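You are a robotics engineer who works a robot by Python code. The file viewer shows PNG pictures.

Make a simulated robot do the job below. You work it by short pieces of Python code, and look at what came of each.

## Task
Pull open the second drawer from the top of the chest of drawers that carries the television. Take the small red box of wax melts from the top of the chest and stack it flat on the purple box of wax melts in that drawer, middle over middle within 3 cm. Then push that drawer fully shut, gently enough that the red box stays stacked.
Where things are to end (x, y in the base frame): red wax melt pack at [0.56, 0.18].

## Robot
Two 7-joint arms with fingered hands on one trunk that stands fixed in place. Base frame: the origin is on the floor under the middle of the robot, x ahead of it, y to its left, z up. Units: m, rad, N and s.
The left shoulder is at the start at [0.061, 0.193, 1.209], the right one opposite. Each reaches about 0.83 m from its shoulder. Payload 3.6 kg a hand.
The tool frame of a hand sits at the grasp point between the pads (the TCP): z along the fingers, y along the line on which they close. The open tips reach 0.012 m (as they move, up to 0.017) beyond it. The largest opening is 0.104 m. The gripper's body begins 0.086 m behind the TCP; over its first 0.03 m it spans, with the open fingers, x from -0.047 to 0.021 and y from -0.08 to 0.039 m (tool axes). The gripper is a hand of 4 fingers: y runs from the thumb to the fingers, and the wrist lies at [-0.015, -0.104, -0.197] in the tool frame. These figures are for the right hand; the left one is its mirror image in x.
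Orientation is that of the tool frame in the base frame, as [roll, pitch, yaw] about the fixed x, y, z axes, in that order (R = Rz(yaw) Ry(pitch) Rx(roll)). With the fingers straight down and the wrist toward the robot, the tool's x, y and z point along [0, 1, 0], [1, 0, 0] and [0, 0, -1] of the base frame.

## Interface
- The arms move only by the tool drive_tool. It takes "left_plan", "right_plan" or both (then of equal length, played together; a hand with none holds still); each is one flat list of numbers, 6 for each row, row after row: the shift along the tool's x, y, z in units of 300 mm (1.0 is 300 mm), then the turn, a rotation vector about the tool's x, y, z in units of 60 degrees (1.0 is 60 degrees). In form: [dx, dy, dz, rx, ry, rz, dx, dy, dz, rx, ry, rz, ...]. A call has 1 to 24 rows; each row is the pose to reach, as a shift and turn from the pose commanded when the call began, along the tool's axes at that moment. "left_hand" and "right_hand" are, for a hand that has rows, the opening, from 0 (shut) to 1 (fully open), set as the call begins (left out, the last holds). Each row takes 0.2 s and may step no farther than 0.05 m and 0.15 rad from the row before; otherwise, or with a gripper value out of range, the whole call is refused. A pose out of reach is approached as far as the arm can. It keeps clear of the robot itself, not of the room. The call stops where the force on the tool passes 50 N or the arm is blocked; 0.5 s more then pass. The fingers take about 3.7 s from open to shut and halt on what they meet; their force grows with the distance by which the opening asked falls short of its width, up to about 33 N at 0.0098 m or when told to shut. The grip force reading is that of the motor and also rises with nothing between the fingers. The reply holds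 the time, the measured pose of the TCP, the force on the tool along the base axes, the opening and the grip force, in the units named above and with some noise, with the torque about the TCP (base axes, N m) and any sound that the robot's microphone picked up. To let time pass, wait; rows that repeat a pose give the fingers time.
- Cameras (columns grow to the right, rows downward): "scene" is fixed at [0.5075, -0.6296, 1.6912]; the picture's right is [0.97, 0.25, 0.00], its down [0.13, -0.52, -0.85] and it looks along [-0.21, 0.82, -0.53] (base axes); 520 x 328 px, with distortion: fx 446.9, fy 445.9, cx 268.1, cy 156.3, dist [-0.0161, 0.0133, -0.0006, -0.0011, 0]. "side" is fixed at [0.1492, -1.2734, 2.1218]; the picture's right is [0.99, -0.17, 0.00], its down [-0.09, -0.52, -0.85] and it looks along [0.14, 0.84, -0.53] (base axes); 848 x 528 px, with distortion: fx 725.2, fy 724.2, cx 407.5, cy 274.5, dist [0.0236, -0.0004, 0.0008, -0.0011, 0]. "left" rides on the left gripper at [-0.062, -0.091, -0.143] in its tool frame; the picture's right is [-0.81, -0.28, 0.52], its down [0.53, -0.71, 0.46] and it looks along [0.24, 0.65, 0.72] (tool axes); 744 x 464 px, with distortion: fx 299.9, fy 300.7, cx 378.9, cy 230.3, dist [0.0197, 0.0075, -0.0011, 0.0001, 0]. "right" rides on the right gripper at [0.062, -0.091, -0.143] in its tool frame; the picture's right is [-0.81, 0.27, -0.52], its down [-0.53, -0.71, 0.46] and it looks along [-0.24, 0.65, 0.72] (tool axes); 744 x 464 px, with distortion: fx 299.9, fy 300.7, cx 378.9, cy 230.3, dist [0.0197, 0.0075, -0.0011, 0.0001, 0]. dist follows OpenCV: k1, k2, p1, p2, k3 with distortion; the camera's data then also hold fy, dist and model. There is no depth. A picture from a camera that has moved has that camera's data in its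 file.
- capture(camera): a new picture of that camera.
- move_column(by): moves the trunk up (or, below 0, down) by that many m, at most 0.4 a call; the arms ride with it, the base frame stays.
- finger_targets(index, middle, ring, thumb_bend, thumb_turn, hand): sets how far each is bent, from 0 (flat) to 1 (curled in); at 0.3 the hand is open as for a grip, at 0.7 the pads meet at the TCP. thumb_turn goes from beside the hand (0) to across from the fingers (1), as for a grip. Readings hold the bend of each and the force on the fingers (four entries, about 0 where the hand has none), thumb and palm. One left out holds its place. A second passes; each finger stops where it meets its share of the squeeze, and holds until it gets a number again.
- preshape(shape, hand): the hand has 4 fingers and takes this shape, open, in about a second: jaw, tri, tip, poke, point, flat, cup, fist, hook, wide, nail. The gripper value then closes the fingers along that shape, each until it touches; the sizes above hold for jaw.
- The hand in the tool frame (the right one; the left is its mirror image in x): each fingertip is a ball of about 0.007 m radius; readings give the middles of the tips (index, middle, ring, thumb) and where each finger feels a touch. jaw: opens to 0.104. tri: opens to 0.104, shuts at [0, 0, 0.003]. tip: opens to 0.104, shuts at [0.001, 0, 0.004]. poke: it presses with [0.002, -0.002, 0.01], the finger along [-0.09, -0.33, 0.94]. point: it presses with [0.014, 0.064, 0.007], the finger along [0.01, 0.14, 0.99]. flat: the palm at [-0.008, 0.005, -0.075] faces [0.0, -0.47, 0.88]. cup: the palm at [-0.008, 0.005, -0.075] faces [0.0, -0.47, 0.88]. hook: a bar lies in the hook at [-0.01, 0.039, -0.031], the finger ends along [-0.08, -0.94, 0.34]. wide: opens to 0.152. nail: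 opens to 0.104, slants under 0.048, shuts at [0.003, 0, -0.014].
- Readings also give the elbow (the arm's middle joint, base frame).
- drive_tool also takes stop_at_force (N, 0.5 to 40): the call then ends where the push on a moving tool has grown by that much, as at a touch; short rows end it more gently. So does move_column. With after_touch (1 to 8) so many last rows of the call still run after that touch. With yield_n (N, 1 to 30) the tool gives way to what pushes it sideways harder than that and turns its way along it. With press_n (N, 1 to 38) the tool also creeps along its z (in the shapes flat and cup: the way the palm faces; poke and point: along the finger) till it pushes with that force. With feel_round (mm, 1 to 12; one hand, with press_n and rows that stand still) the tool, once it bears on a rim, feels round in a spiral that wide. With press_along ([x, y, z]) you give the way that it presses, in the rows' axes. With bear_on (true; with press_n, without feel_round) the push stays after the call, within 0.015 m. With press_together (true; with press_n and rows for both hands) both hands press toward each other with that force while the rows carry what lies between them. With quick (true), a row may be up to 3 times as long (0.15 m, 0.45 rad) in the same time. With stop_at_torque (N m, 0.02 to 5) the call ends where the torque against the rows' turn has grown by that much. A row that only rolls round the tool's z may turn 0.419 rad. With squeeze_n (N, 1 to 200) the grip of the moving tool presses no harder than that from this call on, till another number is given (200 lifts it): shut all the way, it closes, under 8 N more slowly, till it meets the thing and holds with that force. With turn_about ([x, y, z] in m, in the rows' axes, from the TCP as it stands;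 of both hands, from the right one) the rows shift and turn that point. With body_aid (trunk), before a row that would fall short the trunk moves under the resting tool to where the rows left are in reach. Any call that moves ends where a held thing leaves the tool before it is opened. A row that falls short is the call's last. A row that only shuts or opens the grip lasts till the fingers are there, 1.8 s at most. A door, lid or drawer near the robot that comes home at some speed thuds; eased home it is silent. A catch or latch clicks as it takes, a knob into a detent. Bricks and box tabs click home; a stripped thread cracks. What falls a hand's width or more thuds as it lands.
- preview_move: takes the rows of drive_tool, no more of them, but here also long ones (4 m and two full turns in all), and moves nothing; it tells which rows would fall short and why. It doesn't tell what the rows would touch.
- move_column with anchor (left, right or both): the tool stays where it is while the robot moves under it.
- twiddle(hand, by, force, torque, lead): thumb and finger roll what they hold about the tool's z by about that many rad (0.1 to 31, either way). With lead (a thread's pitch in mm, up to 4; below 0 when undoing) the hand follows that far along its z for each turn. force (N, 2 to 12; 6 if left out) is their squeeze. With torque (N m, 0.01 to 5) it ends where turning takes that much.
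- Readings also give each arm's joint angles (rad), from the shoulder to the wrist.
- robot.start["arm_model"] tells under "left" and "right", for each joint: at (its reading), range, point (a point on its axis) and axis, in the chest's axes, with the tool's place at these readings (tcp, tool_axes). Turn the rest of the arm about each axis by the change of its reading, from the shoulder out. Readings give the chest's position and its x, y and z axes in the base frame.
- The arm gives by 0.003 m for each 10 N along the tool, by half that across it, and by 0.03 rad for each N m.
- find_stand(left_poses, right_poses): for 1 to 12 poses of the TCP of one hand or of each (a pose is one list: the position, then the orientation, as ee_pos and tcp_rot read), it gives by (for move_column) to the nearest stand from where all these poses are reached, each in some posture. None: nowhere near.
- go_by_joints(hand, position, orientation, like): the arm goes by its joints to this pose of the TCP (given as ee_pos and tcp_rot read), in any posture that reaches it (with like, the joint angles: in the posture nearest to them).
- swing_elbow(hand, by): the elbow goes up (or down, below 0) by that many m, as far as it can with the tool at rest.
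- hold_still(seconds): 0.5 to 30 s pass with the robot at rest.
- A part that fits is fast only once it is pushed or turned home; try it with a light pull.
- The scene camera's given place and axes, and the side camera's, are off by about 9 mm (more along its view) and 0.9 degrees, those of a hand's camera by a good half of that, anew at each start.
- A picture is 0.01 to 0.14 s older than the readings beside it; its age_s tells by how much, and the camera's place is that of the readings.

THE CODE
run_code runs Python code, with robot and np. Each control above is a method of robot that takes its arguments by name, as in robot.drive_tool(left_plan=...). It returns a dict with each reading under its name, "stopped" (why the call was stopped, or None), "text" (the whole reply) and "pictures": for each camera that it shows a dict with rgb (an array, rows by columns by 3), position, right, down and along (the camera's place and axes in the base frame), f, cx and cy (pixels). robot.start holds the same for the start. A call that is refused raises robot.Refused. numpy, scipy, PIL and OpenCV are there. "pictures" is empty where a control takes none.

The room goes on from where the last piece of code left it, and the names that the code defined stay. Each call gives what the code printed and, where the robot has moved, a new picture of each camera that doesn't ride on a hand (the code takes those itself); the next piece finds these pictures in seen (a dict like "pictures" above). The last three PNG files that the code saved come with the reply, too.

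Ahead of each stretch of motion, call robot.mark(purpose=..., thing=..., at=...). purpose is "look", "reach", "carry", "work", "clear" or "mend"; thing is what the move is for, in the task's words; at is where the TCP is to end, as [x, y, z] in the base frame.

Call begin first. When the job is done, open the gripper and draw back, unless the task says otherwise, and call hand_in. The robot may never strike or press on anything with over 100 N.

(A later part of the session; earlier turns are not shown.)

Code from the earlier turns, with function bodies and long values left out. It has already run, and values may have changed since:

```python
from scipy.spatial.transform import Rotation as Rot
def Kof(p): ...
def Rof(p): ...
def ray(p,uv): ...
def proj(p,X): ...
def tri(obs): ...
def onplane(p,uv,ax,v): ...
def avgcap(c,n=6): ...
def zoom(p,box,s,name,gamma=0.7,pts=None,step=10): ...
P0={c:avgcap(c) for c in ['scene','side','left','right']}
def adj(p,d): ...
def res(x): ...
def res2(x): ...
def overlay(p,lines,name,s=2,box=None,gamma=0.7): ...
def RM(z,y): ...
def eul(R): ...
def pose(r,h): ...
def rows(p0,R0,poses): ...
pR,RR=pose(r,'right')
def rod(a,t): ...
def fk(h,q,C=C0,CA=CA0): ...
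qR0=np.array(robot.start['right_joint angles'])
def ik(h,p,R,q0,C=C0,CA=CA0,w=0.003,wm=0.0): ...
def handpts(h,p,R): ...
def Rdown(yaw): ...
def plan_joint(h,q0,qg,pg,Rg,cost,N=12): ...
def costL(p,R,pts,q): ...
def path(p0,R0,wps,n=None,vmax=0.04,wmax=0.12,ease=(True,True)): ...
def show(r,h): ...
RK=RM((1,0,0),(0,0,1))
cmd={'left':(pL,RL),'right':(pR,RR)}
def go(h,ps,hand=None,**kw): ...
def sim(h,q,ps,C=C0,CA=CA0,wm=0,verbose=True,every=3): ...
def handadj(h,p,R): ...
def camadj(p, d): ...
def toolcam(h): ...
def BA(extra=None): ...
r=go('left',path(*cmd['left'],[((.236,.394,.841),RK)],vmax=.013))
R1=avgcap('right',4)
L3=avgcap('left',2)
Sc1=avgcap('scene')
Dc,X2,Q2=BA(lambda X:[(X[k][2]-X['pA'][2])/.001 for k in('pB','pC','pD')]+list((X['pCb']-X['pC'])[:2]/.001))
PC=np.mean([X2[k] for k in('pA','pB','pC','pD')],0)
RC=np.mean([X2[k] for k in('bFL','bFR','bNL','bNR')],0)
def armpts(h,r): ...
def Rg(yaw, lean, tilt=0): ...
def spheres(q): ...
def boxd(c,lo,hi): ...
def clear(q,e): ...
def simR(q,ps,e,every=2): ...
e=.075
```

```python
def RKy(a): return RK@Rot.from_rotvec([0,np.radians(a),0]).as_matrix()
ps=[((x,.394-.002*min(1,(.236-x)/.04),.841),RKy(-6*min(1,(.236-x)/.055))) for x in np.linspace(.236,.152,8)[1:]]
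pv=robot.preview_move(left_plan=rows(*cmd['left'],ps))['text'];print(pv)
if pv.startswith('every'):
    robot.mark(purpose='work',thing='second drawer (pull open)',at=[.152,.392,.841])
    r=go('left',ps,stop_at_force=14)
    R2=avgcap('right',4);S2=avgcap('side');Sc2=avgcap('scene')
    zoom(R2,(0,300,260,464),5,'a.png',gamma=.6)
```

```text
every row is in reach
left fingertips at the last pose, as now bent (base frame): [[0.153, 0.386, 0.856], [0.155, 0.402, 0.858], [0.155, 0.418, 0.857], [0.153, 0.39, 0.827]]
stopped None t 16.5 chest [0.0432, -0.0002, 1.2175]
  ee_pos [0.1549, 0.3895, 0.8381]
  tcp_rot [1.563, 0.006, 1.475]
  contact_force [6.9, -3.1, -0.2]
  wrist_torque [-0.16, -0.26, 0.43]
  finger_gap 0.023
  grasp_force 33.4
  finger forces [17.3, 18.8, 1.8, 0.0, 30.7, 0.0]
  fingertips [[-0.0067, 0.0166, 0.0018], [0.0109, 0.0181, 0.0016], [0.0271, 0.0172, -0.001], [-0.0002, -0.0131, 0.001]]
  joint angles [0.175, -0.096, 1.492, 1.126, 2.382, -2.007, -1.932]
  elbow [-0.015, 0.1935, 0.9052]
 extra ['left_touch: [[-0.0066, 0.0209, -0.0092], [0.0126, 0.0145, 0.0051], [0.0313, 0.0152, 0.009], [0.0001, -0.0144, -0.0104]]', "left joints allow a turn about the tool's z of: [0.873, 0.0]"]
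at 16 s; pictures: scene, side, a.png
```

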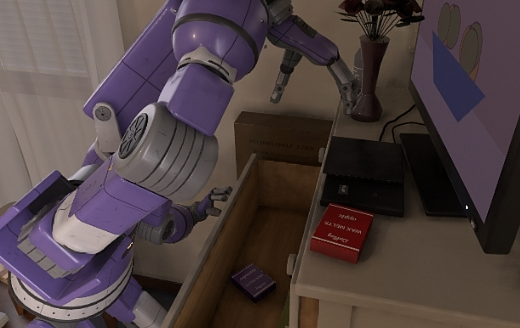

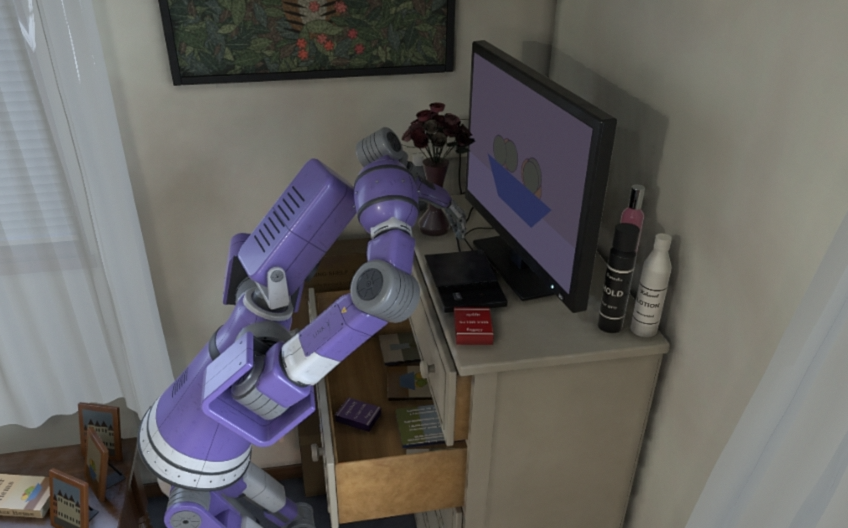

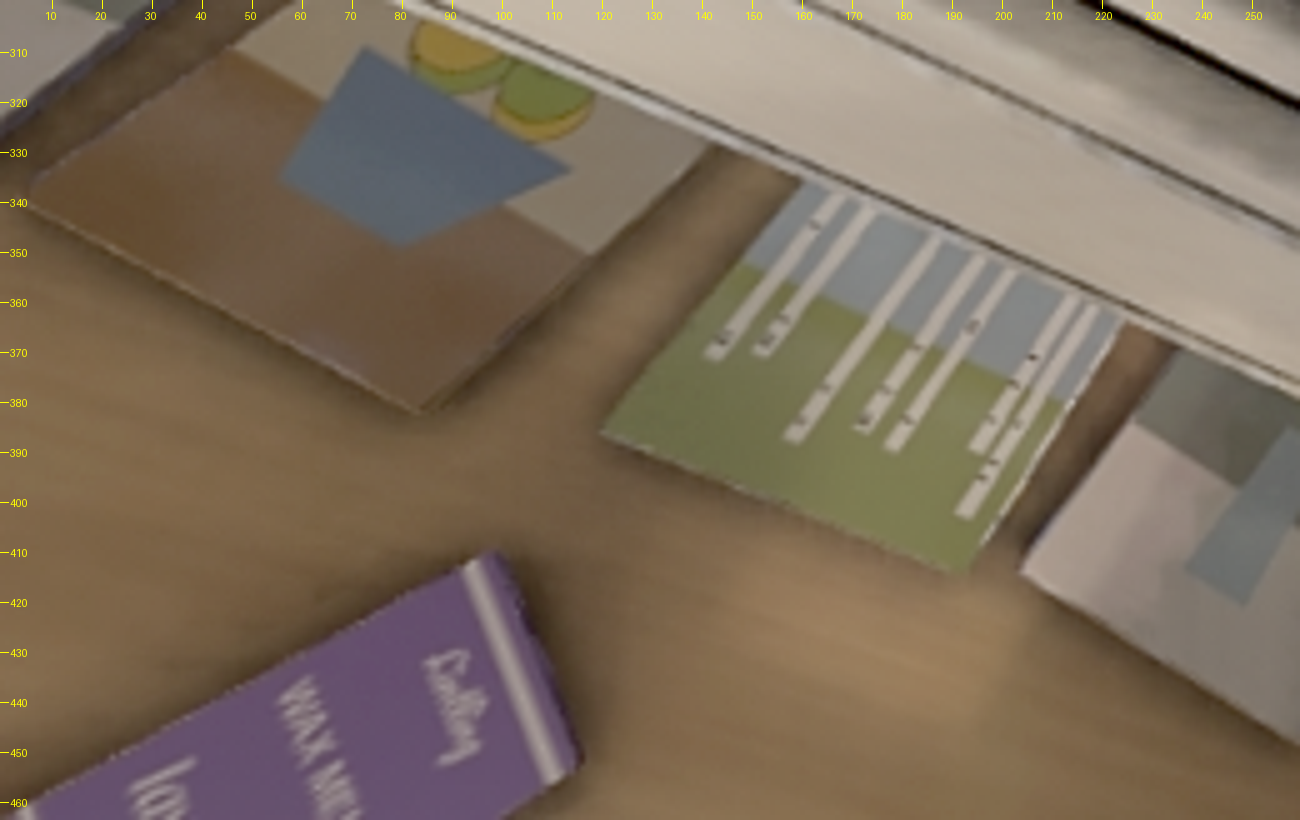

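```python
R2a=camadj(R2,Dc['right'])
print(onplane(R2a,(98.5,409),2,.775)-X2['pD'],onplane(R2a,(115.5,451.5),2,.775)-X2['pC'])
e=.085
PC2=PC-[e,0,0]
pc=[X2[k]-[e,0,0] for k in('pA','pB','pC','pD','pA')]
overlay(camadj(Sc2,Dc['scene']),[(pc,'yellow'),([(.263-e,-.1,.946),(.263-e,.54,.946)],'cyan'),([(.276-e,-.1,.926),(.276-e,.52,.926)],'red')],'a.png',6,(170,140,310,328),.5)
def ux(yaw): return np.array([-np.sin(np.radians(yaw)),np.cos(np.radians(yaw)),0])
for lean in (15,18,22):
  for yaw in (57,62,67):
    for off in (0,.008):
        T=np.r_[PC2[:2],.775+.013+lean*.00035]-off*ux(yaw)+[.003,0,0]
        q,er=ik('right',T,Rg(yaw,lean),np.array([1.42,0.2,-1.8,1.88,-2.57,0.83,-2.16]))
        print(lean,yaw,off,[(float(a),b,c) for a,b,c in clear(q,e)[:4]])
```

```text
[-0.086   0.0002  0.    ] [-0.084   0.0023 -0.0002]
15 57 0 [(-0.001, 'cam', 'fascia'), (0.011, 'cam', 'inner'), (0.013, 'fa', 'sidew'), (0.03, 'bulge', 'sidew')]
15 57 0.008 [(0.005, 'cam', 'fascia'), (0.012, 'cam', 'inner'), (0.016, 'fa', 'sidew'), (0.028, 'bulge', 'sidew')]
15 62 0 [(0.005, 'cam', 'fascia'), (0.012, 'cam', 'inner'), (0.022, 'fa', 'sidew'), (0.034, 'bulge', 'sidew')]
15 62 0.008 [(0.011, 'cam', 'fascia'), (0.015, 'cam', 'inner'), (0.025, 'fa', 'sidew'), (0.031, 'bulge', 'knob')]
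15 67 0 [(0.011, 'cam', 'fascia'), (0.015, 'cam', 'inner'), (0.024, 'bulge', 'knob'), (0.031, 'fa', 'sidew')]
15 67 0.008 [(0.018, 'cam', 'fascia'), (0.019, 'bulge', 'knob'), (0.019, 'cam', 'inner'), (0.03, 'fa', 'd1')]
18 57 0 [(0.007, 'cam', 'fascia'), (0.013, 'fa', 'sidew'), (0.014, 'cam', 'inner'), (0.025, 'bulge', 'sidew')]
18 57 0.008 [(0.012, 'cam', 'fascia'), (0.016, 'fa', 'sidew'), (0.017, 'cam', 'inner'), (0.023, 'bulge', 'sidew')]
18 62 0 [(0.013, 'cam', 'fascia'), (0.017, 'cam', 'inner'), (0.023, 'fa', 'sidew'), (0.03, 'bulge', 'sidew')]
18 62 0.008 [(0.019, 'cam', 'fascia'), (0.021, 'cam', 'inner'), (0.025, 'fa', 'sidew'), (0.027, 'bulge', 'knob')]
18 67 0 [(0.019, 'bulge', 'knob'), (0.019, 'cam', 'fascia'), (0.021, 'cam', 'inner'), (0.03, 'fa', 'd1')]
18 67 0.008 [(0.015, 'bulge', 'knob'), (0.025, 'cam', 'inner'), (0.026, 'cam', 'fascia'), (0.027, 'fa', 'd1')]
22 57 0 [(0.013, 'fa', 'sidew'), (0.016, 'cam', 'fascia'), (0.018, 'bulge', 'sidew'), (0.02, 'cam', 'inner')]
22 57 0.008 [(0.016, 'bulge', 'sidew'), (0.016, 'fa', 'sidew'), (0.022, 'cam', 'fascia'), (0.024, 'cam', 'inner')]
22 62 0 [(0.023, 'cam', 'fascia'), (0.024, 'bulge', 'sidew'), (0.024, 'cam', 'inner'), (0.024, 'fa', 'sidew')]
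22 62 0.008 [(0.023, 'bulge', 'knob'), (0.023, 'bulge', 'sidew'), (0.027, 'fa', 'sidew'), (0.029, 'cam', 'fascia')]
22 67 0 [(0.014, 'bulge', 'knob'), (0.026, 'bulge', 'd1'), (0.026, 'fa', 'd1'), (0.029, 'cam', 'inner')]
22 67 0.008 [(0.01, 'bulge', 'knob'), (0.021, 'bulge', 'd1'), (0.022, 'fa', 'd1'), (0.03, 'bulge', 'sidew')]
at 16 s; pictures: a.png
```

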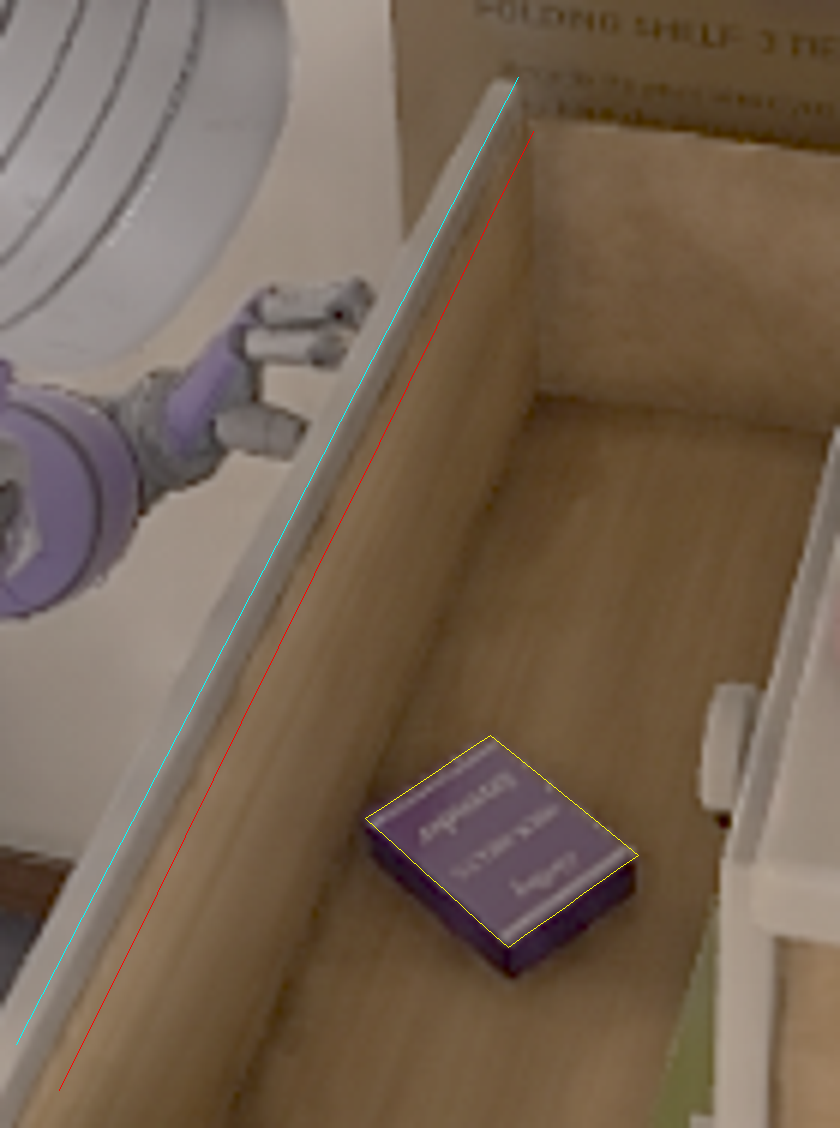

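```python
lean,yawP,off,hG=17,60,.006,.0185
G=np.r_[RC[:2],1.2+hG]-off*ux(-10.2);RG=Rg(-10.2,lean)
T=np.r_[PC2[:2],.775+hG]-off*ux(yawP)+[.002,0,0];RT=Rg(yawP,lean)
print(G,T)
boxT=np.array([RG.T@(np.r_[X2[k][:2],z]-G) for k in('bFL','bFR','bNR','bNL') for z in (1.2,1.224)])
def boxclear(p,R):
    B=p+boxT@R.T
    O={'d1':((.42,-.16,.95),(.9,.54,1.17)),'top':((.44,-.187,1.17),(.9,.57,1.2)),'knob':((.395,-.038,1.036),(.43,.004,1.078)),'front':((.247-e,-.16,.73),(.276-e,.54,.947)),'dvd':((.44,-.005,1.2),(.59,.21,1.23))}
    return min((round(float(boxd(c,*b)),3),o) for c in B for o,b in O.items())
pR,RR=cmd['right']
a=path(pR,RR,[(G+[-.003,.004,.075],RG)])+path(G+[-.003,.004,.075],RG,[(G,RG)])
qg=simR(qR0,a,e,4)
W=[(G+[-.006,0,.03],RG),((.42,-.065,1.262),Rg(3,lean)),((.345,-.01,1.225),Rg(25,lean)),((.305,.06,1.12),Rg(42,lean)),((.285,.115,1.0),Rg(51,lean)),((.275,.158,.89),Rg(57,lean)),(T+[0,0,.035],RT)]
b=path(G,RG,W,vmax=.032,wmax=.11)
q=simR(qg,b,e,1);print([boxclear(*x) for x in b])
print(len(b),robot.preview_move(right_plan=rows(pR,RR,[a[-5],a[-1]]+b[:22]))['text'].split('\n')[0])
print(robot.preview_move(right_plan=rows(pR,RR,[a[-5],a[-1]]+W+[(T,RT)]))['text'].split('\n')[0])
```

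```text
[ 0.4935 -0.0813  1.2185] [0.2721 0.1739 0.7935]
   0 [0.426 0.018 1.379] [ 2.69  0.23 -1.18  1.43 -1.58  1.96 -1.9 ] el [ 0.29 -0.24  1.41] 0.0 [(0.15, 'fi', 'tv'), (0.154, 'kn', 'tv'), (0.157, 'fi', 'dvd')]
   4 [ 0.485 -0.068  1.301] [ 2.43  0.61 -1.16  1.78 -1.68  1.76 -1.74] el [ 0.3  -0.35  1.33] 0.0 [(0.095, 'fi', 'tv'), (0.101, 'kn', 'tv'), (0.106, 'fi', 'top')]
   8 [ 0.493 -0.081  1.231] [ 2.28  0.73 -1.2   1.96 -1.77  1.65 -1.67] el [ 0.3  -0.38  1.29] 0.0 [(0.035, 'fi', 'top'), (0.059, 'kn', 'top'), (0.065, 'fi', 'd1')]
   9 [ 0.494 -0.081  1.218] [ 2.26  0.74 -1.21  1.98 -1.79  1.63 -1.65] el [ 0.3  -0.38  1.28] 0.0 [(0.022, 'fi', 'top'), (0.047, 'kn', 'top'), (0.052, 'fi', 'd1')]
   0 [ 0.493 -0.081  1.232] [ 2.28  0.73 -1.2   1.96 -1.77  1.65 -1.67] el [ 0.3  -0.38  1.29] 0.0 [(0.036, 'fi', 'top'), (0.06, 'kn', 'top'), (0.066, 'fi', 'd1')]
   1 [ 0.487 -0.081  1.249] [ 2.32  0.72 -1.18  1.93 -1.74  1.68 -1.67] el [ 0.3  -0.38  1.3 ] 0.0 [(0.053, 'fi', 'top'), (0.077, 'kn', 'top'), (0.083, 'fi', 'd1')]
   2 [ 0.46  -0.076  1.258] [ 2.33  0.74 -1.14  1.99 -1.67  1.68 -1.7 ] el [ 0.29 -0.38  1.3 ] 0.0 [(0.062, 'fi', 'top'), (0.086, 'kn', 'top'), (0.091, 'fi', 'dvd')]
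   3 [ 0.425 -0.067  1.262] [ 2.34  0.76 -1.09  2.06 -1.58  1.66 -1.74] el [ 0.29 -0.39  1.3 ] 0.0 [(0.066, 'fi', 'top'), (0.078, 'fi', 'dvd'), (0.09, 'kn', 'top')]
   4 [ 0.4   -0.055  1.259] [ 2.32  0.77 -1.05  2.12 -1.52  1.63 -1.77] el [ 0.28 -0.39  1.3 ] 0.0 [(0.062, 'fi', 'dvd'), (0.063, 'fi', 'top'), (0.087, 'kn', 'dvd')]
   5 [ 0.377 -0.04   1.25 ] [ 2.3   0.76 -1.03  2.18 -1.48  1.59 -1.8 ] el [ 0.29 -0.39  1.29] 0.0 [(0.04, 'fi', 'dvd'), (0.054, 'fi', 'top'), (0.072, 'kn', 'dvd')]
   6 [ 0.357 -0.023  1.236] [ 2.27  0.74 -1.02  2.23 -1.47  1.54 -1.82] el [ 0.29 -0.38  1.29] 0.0 [(0.027, 'fi', 'dvd'), (0.047, 'fi', 'top'), (0.058, 'kn', 'dvd')]
   7 [ 0.342 -0.006  1.221] [ 2.24  0.71 -1.02  2.28 -1.47  1.49 -1.84] el [ 0.3  -0.38  1.28] 0.0 [(0.033, 'fi', 'dvd'), (0.046, 'fi', 'top'), (0.049, 'kn', 'dvd')]
   8 [0.33  0.011 1.201] [ 2.19  0.68 -1.04  2.32 -1.51  1.44 -1.85] el [ 0.31 -0.37  1.27] 0.0 [(0.044, 'kn', 'dvd'), (0.045, 'fi', 'dvd'), (0.047, 'fi', 'top')]
   9 [0.32  0.028 1.175] [ 2.14  0.64 -1.08  2.36 -1.57  1.39 -1.86] el [ 0.32 -0.36  1.26] 0.0 [(0.04, 'fi', 'd1'), (0.046, 'kn', 'dvd'), (0.054, 'kn', 'top')]
   10 [0.312 0.045 1.147] [ 2.08  0.6  -1.13  2.39 -1.66  1.35 -1.87] el [ 0.33 -0.35  1.24] 0.0 [(0.044, 'kn', 'd1'), (0.046, 'fi', 'd1'), (0.053, 'kn', 'dvd')]
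   11 [0.305 0.06  1.119] [ 2.03  0.56 -1.19  2.41 -1.75  1.31 -1.87] el [ 0.34 -0.33  1.23] 0.0 [(0.041, 'kn', 'd1'), (0.054, 'fi', 'd1'), (0.06, 'kn', 'top')]
   12 [0.299 0.074 1.092] [ 1.97  0.52 -1.26  2.42 -1.85  1.28 -1.88] el [ 0.34 -0.32  1.21] 0.0 [(0.045, 'kn', 'd1'), (0.058, 'fa', 'top'), (0.06, 'fi', 'd1')]
   13 [0.294 0.087 1.064] [ 1.91  0.48 -1.32  2.42 -1.95  1.25 -1.89] el [ 0.35 -0.31  1.19] 0.0 [(0.046, 'fa', 'top'), (0.048, 'fa', 'd1'), (0.05, 'kn', 'd1')]
   14 [0.29  0.1   1.036] [ 1.85  0.44 -1.39  2.4  -2.05  1.22 -1.9 ] el [ 0.35 -0.3   1.17] 0.0 [(0.034, 'fa', 'd1'), (0.041, 'fa', 'top'), (0.042, 'bulge', 'd1')]
   15 [0.286 0.112 1.007] [ 1.79  0.41 -1.46  2.37 -2.14  1.19 -1.93] el [ 0.35 -0.29  1.15] 0.0 [(0.027, 'fa', 'd1'), (0.037, 'bulge', 'd1'), (0.04, 'fa', 'top')]
   16 [0.283 0.124 0.978] [ 1.73  0.37 -1.52  2.33 -2.23  1.15 -1.95] el [ 0.35 -0.28  1.13] 0.0 [(0.024, 'fa', 'd1'), (0.038, 'bulge', 'd1'), (0.04, 'fa', 'top')]
   17 [0.28  0.136 0.949] [ 1.68  0.34 -1.58  2.28 -2.3   1.11 -1.98] el [ 0.35 -0.27  1.11] 0.0 [(0.023, 'fa', 'd1'), (0.038, 'bulge', 'd1'), (0.04, 'bulge', 'knob')]
   18 [0.277 0.148 0.92 ] [ 1.62  0.31 -1.63  2.21 -2.36  1.06 -2.02] el [ 0.34 -0.26  1.09] 0.0 [(0.025, 'fa', 'd1'), (0.028, 'bulge', 'knob'), (0.04, 'bulge', 'd1')]
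   19 [0.275 0.158 0.891] [ 1.57  0.28 -1.68  2.14 -2.42  1.   -2.06] el [ 0.34 -0.25  1.08] 0.0 [(0.023, 'bulge', 'knob'), (0.028, 'fa', 'd1'), (0.041, 'bulge', 'd1')]
   20 [0.273 0.166 0.861] [ 1.53  0.26 -1.72  2.06 -2.46  0.94 -2.1 ] el [ 0.33 -0.24  1.06] 0.0 [(0.022, 'bulge', 'knob'), (0.032, 'fa', 'd1'), (0.042, 'bulge', 'd1')]
   21 [0.272 0.172 0.839] [ 1.5   0.24 -1.75  2.   -2.48  0.89 -2.13] el [ 0.33 -0.24  1.05] 0.0 [(0.022, 'bulge', 'knob'), (0.035, 'fa', 'd1'), (0.043, 'bulge', 'd1')]
   22 [0.272 0.174 0.829] [ 1.48  0.23 -1.77  1.97 -2.49  0.86 -2.14] el [ 0.33 -0.24  1.05] 0.0 [(0.022, 'bulge', 'knob'), (0.036, 'cam', 'fascia'), (0.036, 'fa', 'd1')]
[(0.013, 'top'), (0.015, 'dvd'), (0.02, 'dvd'), (0.014, 'dvd'), (0.015, 'dvd'), (0.035, 'top'), (0.037, 'top'), (0.041, 'd1'), (0.037, 'd1'), (0.044, 'd1'), (0.052, 'd1'), (0.058, 'd1'), (0.064, 'd1'), (0.069, 'd1'), (0.073, 'd1'), (0.05, 'front'), (0.028, 'front'), (0.022, 'front'), (0.019, 'front'), (0.017, 'front'), (0.016, 'front'), (0.015, 'front'), (0.014, 'front')]
23 every row is in reach
every row is in reach
at 16 s; pictures: scene, side
```

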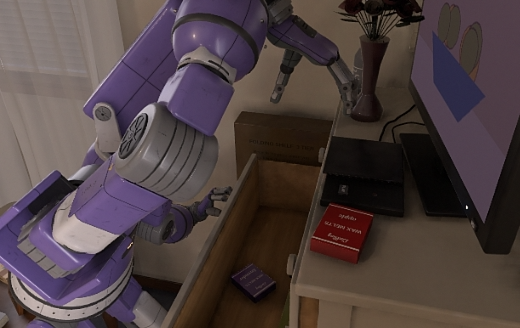

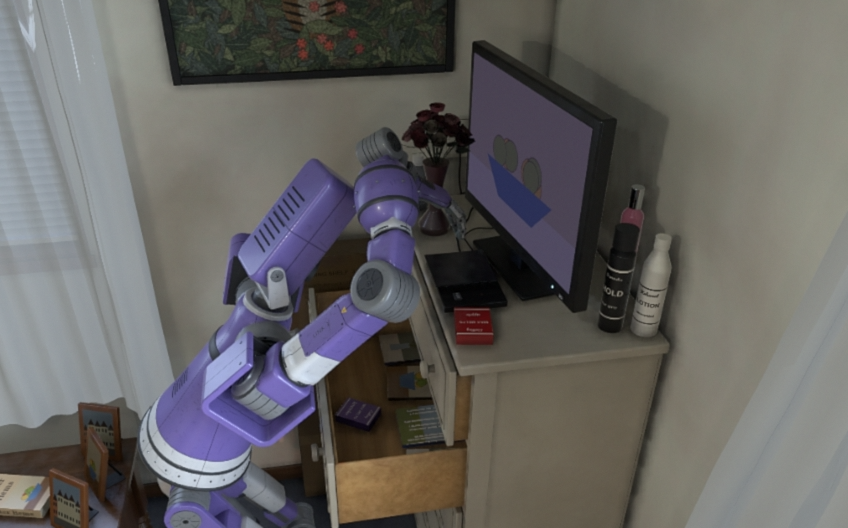

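```python
robot.mark(purpose='reach',thing='red box of wax melts',at=[float(v) for v in G])
r=go('right',path(*cmd['right'],[(G+[-.012,.016,.09],Rg(-9,15)),(G+[0,0,.04],RG)],vmax=.03))
R3=avgcap('right',4);Sc3=avgcap('scene',3)
rb=[X2[k] for k in('bFL','bFR','bNR','bNL','bFL')]
overlay(camadj(R3,Dc['right']),[(rb,'yellow')],'a.png',4,(240,160,540,464))
p_,R_=pose(r,'right')
zoom(Sc3,(270,130,420,280),6,'b.png',pts=proj(camadj(Sc3,Dc['scene']),p_+np.array(r['right_fingertips'])@R_.T))
print(r['left_ee_pos'],r['left_contact_force'])
```

```text
stopped None t 19.4 chest [0.0432, -0.0004, 1.2172]
  ee_pos [0.4927, -0.0832, 1.259]
  tcp_rot [3.141, -0.3, 1.394]
  contact_force [0.3, -1.2, 0.0]
  wrist_torque [0.04, -0.05, 0.02]
  finger_gap 0.1037
  grasp_force 0.2
  finger forces [0.0, 0.1, 0.0, 0.1, 0.0, 0.1]
  fingertips [[0.0065, 0.0582, 0.0035], [-0.0109, 0.0594, 0.0043], [-0.028, 0.0593, -0.0001], [-0.0007, -0.0595, 0.002]]
  joint angles [2.386, 0.724, -1.25, 1.897, -1.696, 1.637, -1.691]
  elbow [0.2911, -0.3792, 1.3129]
 extra ['left_touch: [[-0.0067, 0.0216, -0.0087], [0.0124, 0.0144, 0.0046], -, [0.0003, -0.0143, -0.0101]]', "right joints allow a turn about the tool's z of: [1.92, -1.047]"]
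[0.1546, 0.3895, 0.8381] [6.3, -2.9, -1.0]
at 19 s; pictures: scene, side, a.png, b.png
```

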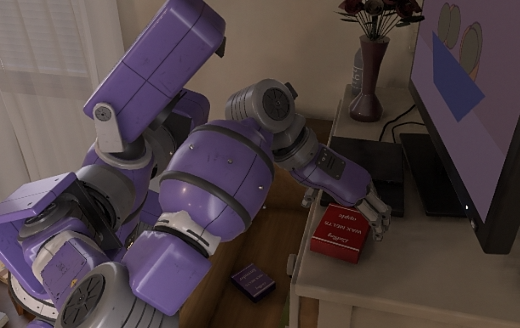

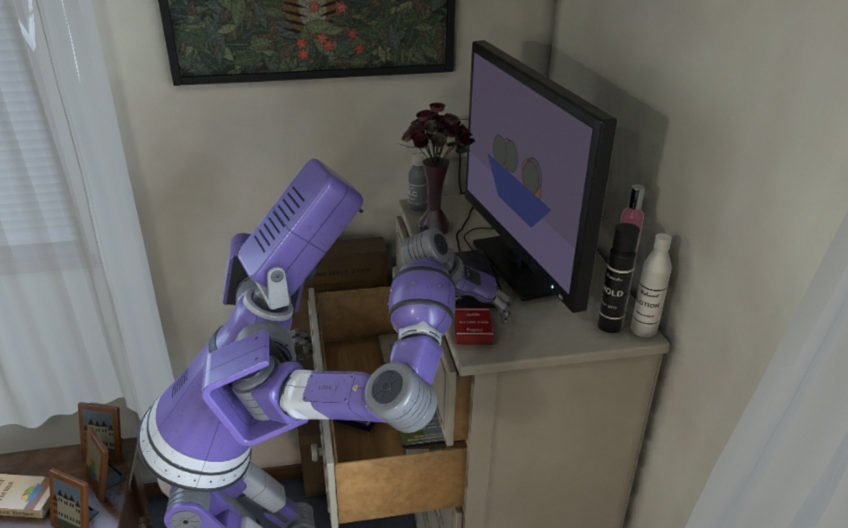

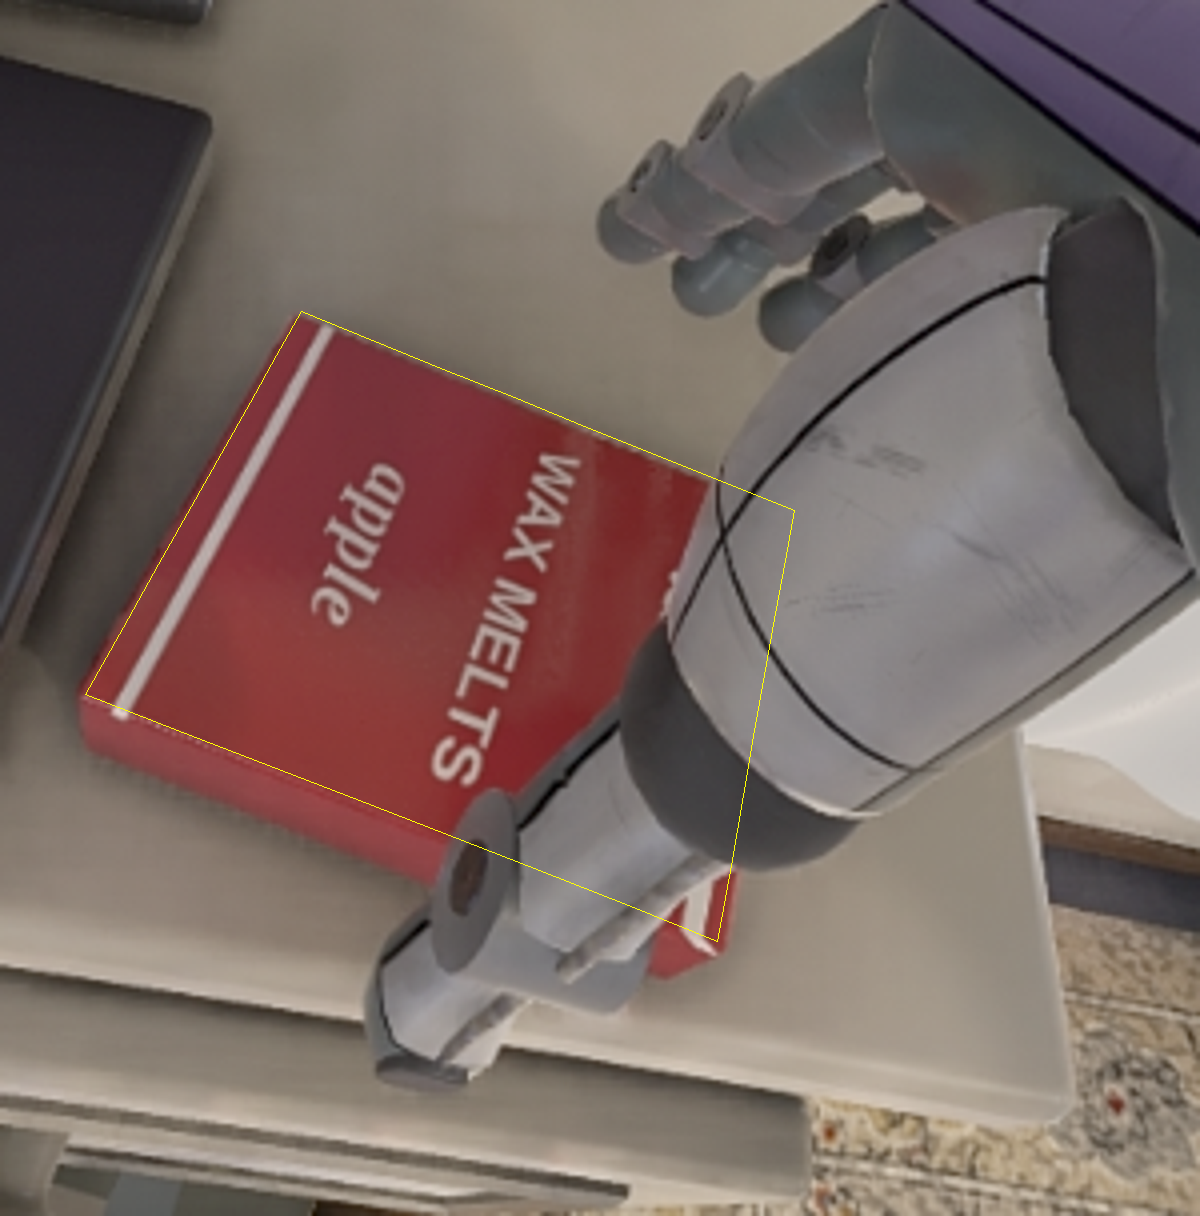

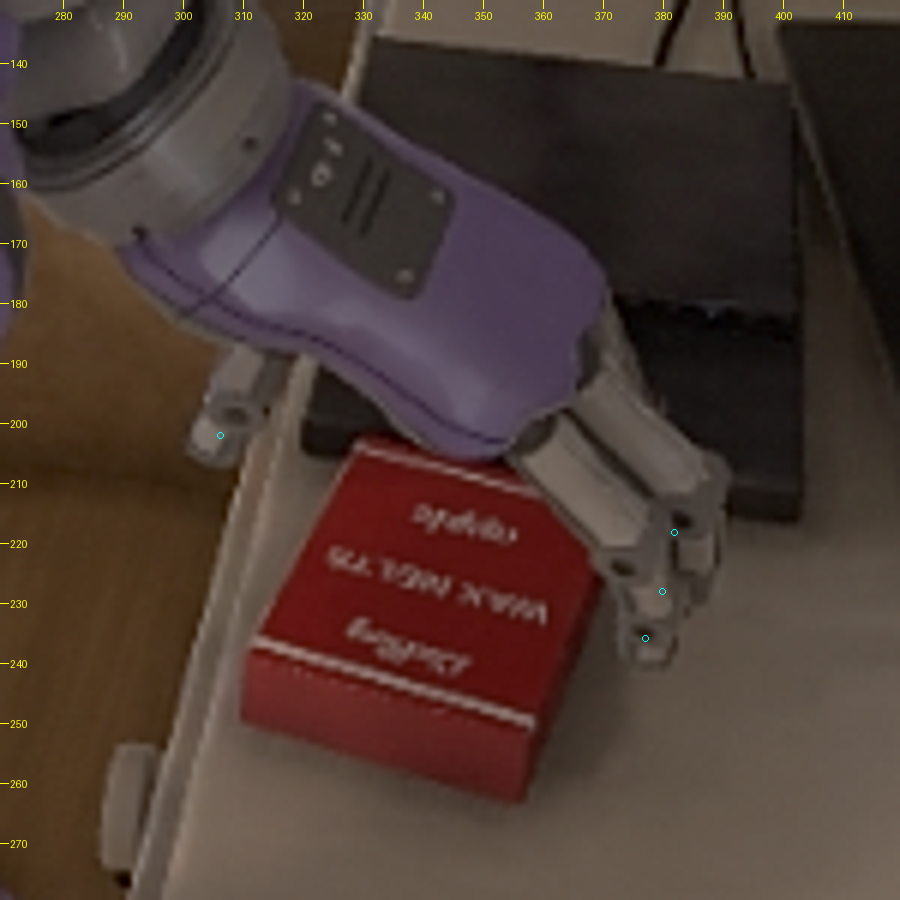

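```python
G=G+[-.0005,0.0005,-.001]
r=go('right',path(*cmd['right'],[(G,RG)],vmax=.014),0.92)
if np.linalg.norm(r['right_contact_force'])<4:
    r=go('right',[cmd['right']],0.0,squeeze_n=12)
R4=avgcap('right',3);Sc4=avgcap('scene',3)
overlay(camadj(R4,Dc['right']),[(rb,'yellow')],'a.png',4,(260,160,560,464))
zoom(Sc4,(270,150,420,290),6,'b.png')
```

```text
stopped None t 20.9 chest [0.0433, -0.0002, 1.2173]
  ee_pos [0.4921, -0.0805, 1.2185]
  tcp_rot [3.141, -0.3, 1.394]
  contact_force [-0.5, 0.6, -0.2]
  wrist_torque [0.01, 0.02, 0.04]
  finger_gap 0.0946
  grasp_force 0.1
  finger forces [0.0, 0.1, 0.0, 0.0, 0.0, 0.0]
  fingertips [[0.0058, 0.0538, 0.0046], [-0.011, 0.0546, 0.0035], [-0.0269, 0.0554, -0.0003], [-0.0002, -0.0565, 0.0029]]
  joint angles [2.311, 0.763, -1.278, 1.997, -1.763, 1.587, -1.637]
  elbow [0.2916, -0.3883, 1.2928]
 extra ['left_touch: [[-0.0084, 0.0207, -0.0091], [0.0106, 0.0133, 0.005], -, [0.0001, -0.0143, -0.0103]]', "right joints allow a turn about the tool's z of: [2.443, -1.047]"]
stopped None t 22.8 chest [0.0442, -0.0005, 1.2168]
  ee_pos [0.4918, -0.081, 1.2181]
  tcp_rot [3.141, -0.301, 1.394]
  contact_force [0.0, -0.2, -0.1]
  wrist_torque [0.02, -0.03, -0.01]
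  finger_gap 0.069
  grasp_force 12.1
  finger forces [6.5, 3.7, 1.4, 0.1, 11.7, 0.0]
  fingertips [[0.0062, 0.0413, 0.0042], [-0.0108, 0.042, 0.0034], [-0.0277, 0.0412, 0.0006], [0.0001, -0.0426, 0.0025]]
  joint angles [2.309, 0.763, -1.278, 1.998, -1.763, 1.587, -1.635]
  elbow [0.2916, -0.3883, 1.2928]
 extra ['left_mean force: [6.51, -3.28, -0.45]', 'left_touch: [[-0.0062, 0.0216, -0.0091], [0.012, 0.0142, 0.0063], -, [-0.0002, -0.0137, -0.0092]]', 'right_mean force: [0.11, -0.01, 0.05]', 'right_touch: [[0.006, 0.0368, 0.0035], [-0.0112, 0.0374, 0.0044], [-0.0271, 0.036, -0.0003], [-0.0004, -0.0363, 0.0028]]', "right joints allow a turn about the tool's z of: [2.443, -1.047]"]
at 23 s; pictures: scene, side, a.png, b.png
```

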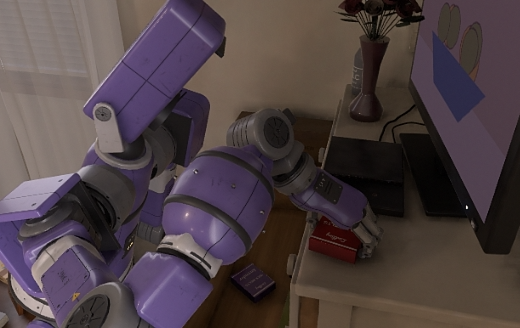

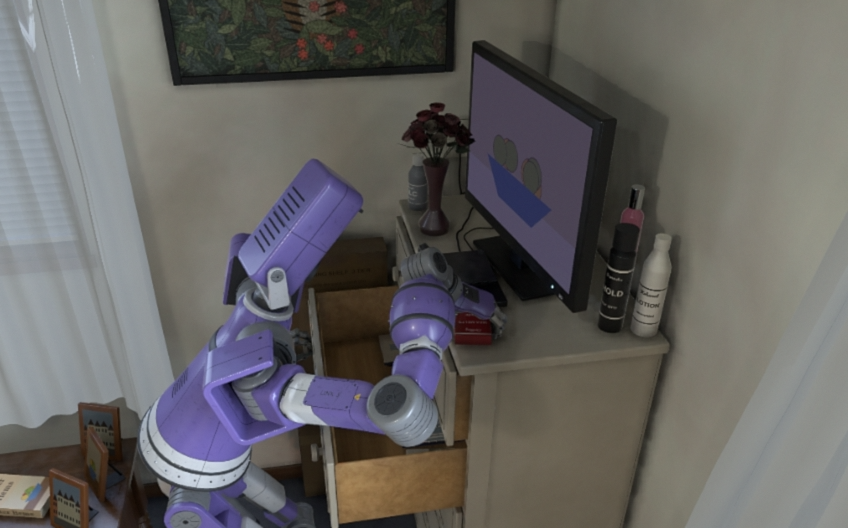

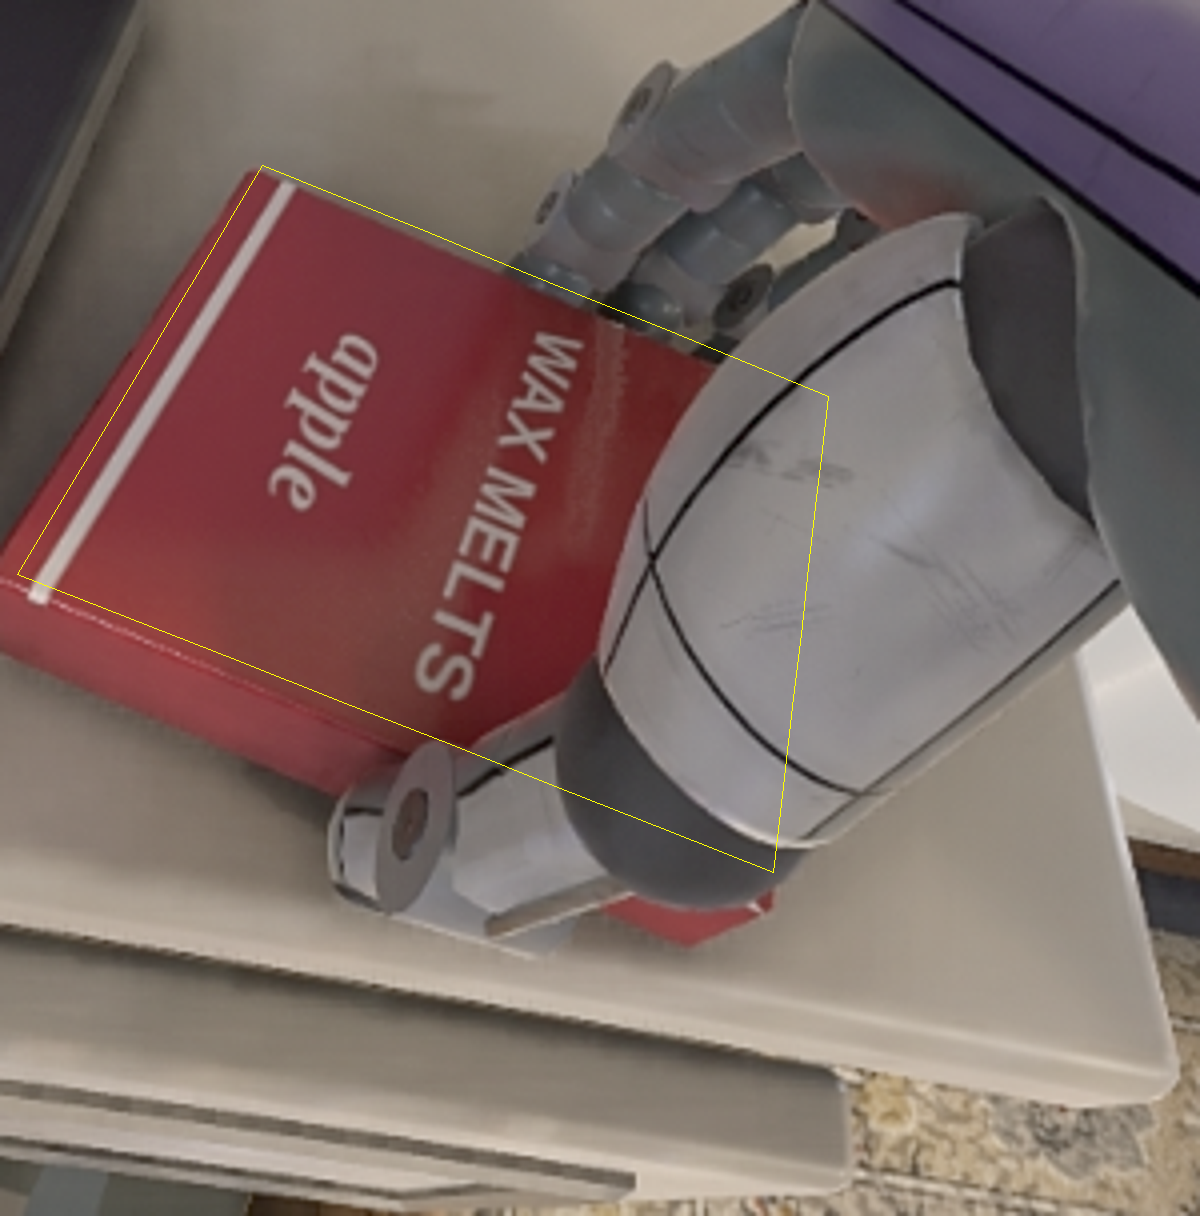

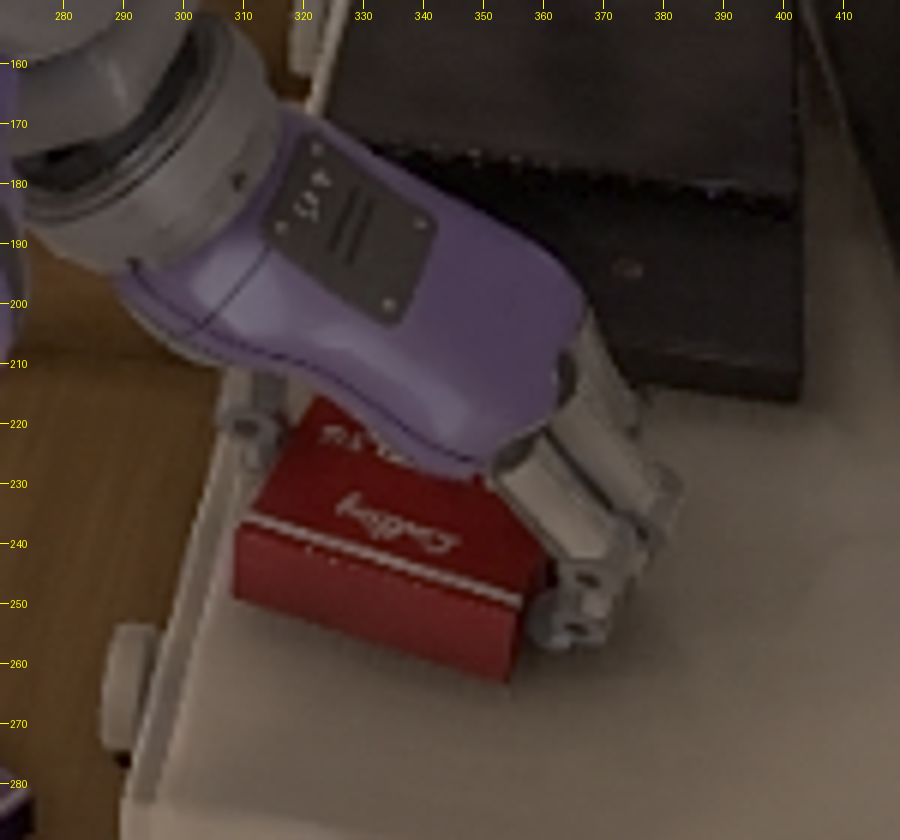

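```python
W=[(G+[-.008,-.002,.036],RG),((.42,-.07,1.268),Rg(3,lean)),((.345,-.014,1.228),Rg(25,lean)),((.308,.056,1.12),Rg(42,lean)),((.288,.112,1.0),Rg(51,lean)),((.278,.156,.9),Rg(56,lean)),(T+[.002,-.002,.055],Rg(59,lean))]
b=path(*cmd['right'],W,n=24,vmax=.032,wmax=.11)
q=np.array(r['right_joint angles']);mc=[]
for p_,R_ in b:
    q,_=ik('right',p_,R_,q);mc.append(float(clear(q,e)[0][0]))
print(mc,[boxclear(*x)[0] for x in b])
pv=robot.preview_move(right_plan=rows(*cmd['right'],b))['text'];print(pv)
if pv.startswith('every') and min(mc)>.015:
    robot.mark(purpose='carry',thing='red box of wax melts',at=[float(v) for v in T])
    r=go('right',b)
    R5=avgcap('right',4);Sc5=avgcap('scene',4);S5=avgcap('side',4)
    overlay(camadj(R5,Dc['right']),[(pc,'yellow')],'a.png',4,(260,160,560,464),.6)
    zoom(S5,(290,300,480,500),6,'b.png',.5)
    zoom(R5,(0,0,744,464),2,'c.png',.6,step=50)
```

```text
[0.034, 0.054, 0.065, 0.071, 0.071, 0.058, 0.037, 0.03, 0.037, 0.043, 0.039, 0.041, 0.038, 0.042, 0.046, 0.041, 0.029, 0.024, 0.021, 0.021, 0.022, 0.019, 0.018, 0.018] [0.012, 0.017, 0.02, 0.023, 0.019, 0.031, 0.038, 0.042, 0.04, 0.037, 0.044, 0.05, 0.055, 0.061, 0.065, 0.069, 0.057, 0.035, 0.026, 0.023, 0.021, 0.018, 0.017, 0.016]
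every row is in reach
right fingertips at the last pose, as now bent (base frame): [[0.289, 0.212, 0.847], [0.303, 0.203, 0.842], [0.318, 0.194, 0.841], [0.25, 0.136, 0.846]]
stopped None t 28.1 chest [0.044, -0.0008, 1.2173]
  ee_pos [0.2727, 0.1715, 0.8499]
  tcp_rot [-3.141, -0.3, 2.601]
  contact_force [0.2, 1.1, -0.5]
  wrist_torque [-0.02, -0.04, -0.04]
  finger_gap 0.069
  grasp_force 11.9
  finger forces [6.3, 3.7, 2.1, 0.1, 12.2, 0.0]
  fingertips [[0.0062, 0.0413, 0.0042], [-0.0108, 0.042, 0.0034], [-0.027, 0.0421, 0.0004], [0.0, -0.0429, 0.0031]]
  joint angles [1.559, 0.229, -1.789, 2.023, -2.478, 0.88, -2.053]
  elbow [0.3421, -0.2347, 1.0713]
 extra ['left_touch: [[-0.0052, 0.0195, -0.0089], [0.0125, 0.0157, 0.0059], -, [0.0008, -0.0138, -0.0105]]', 'right_touch: [[0.0054, 0.0374, 0.0038], [-0.0108, 0.037, 0.0043], [-0.0262, 0.0365, -0.0005], [-0.0002, -0.0366, 0.0029]]', "right joints allow a turn about the tool's z of: [6.283, -0.524]"]
at 28 s; pictures: scene, side, a.png, b.png, c.png
```

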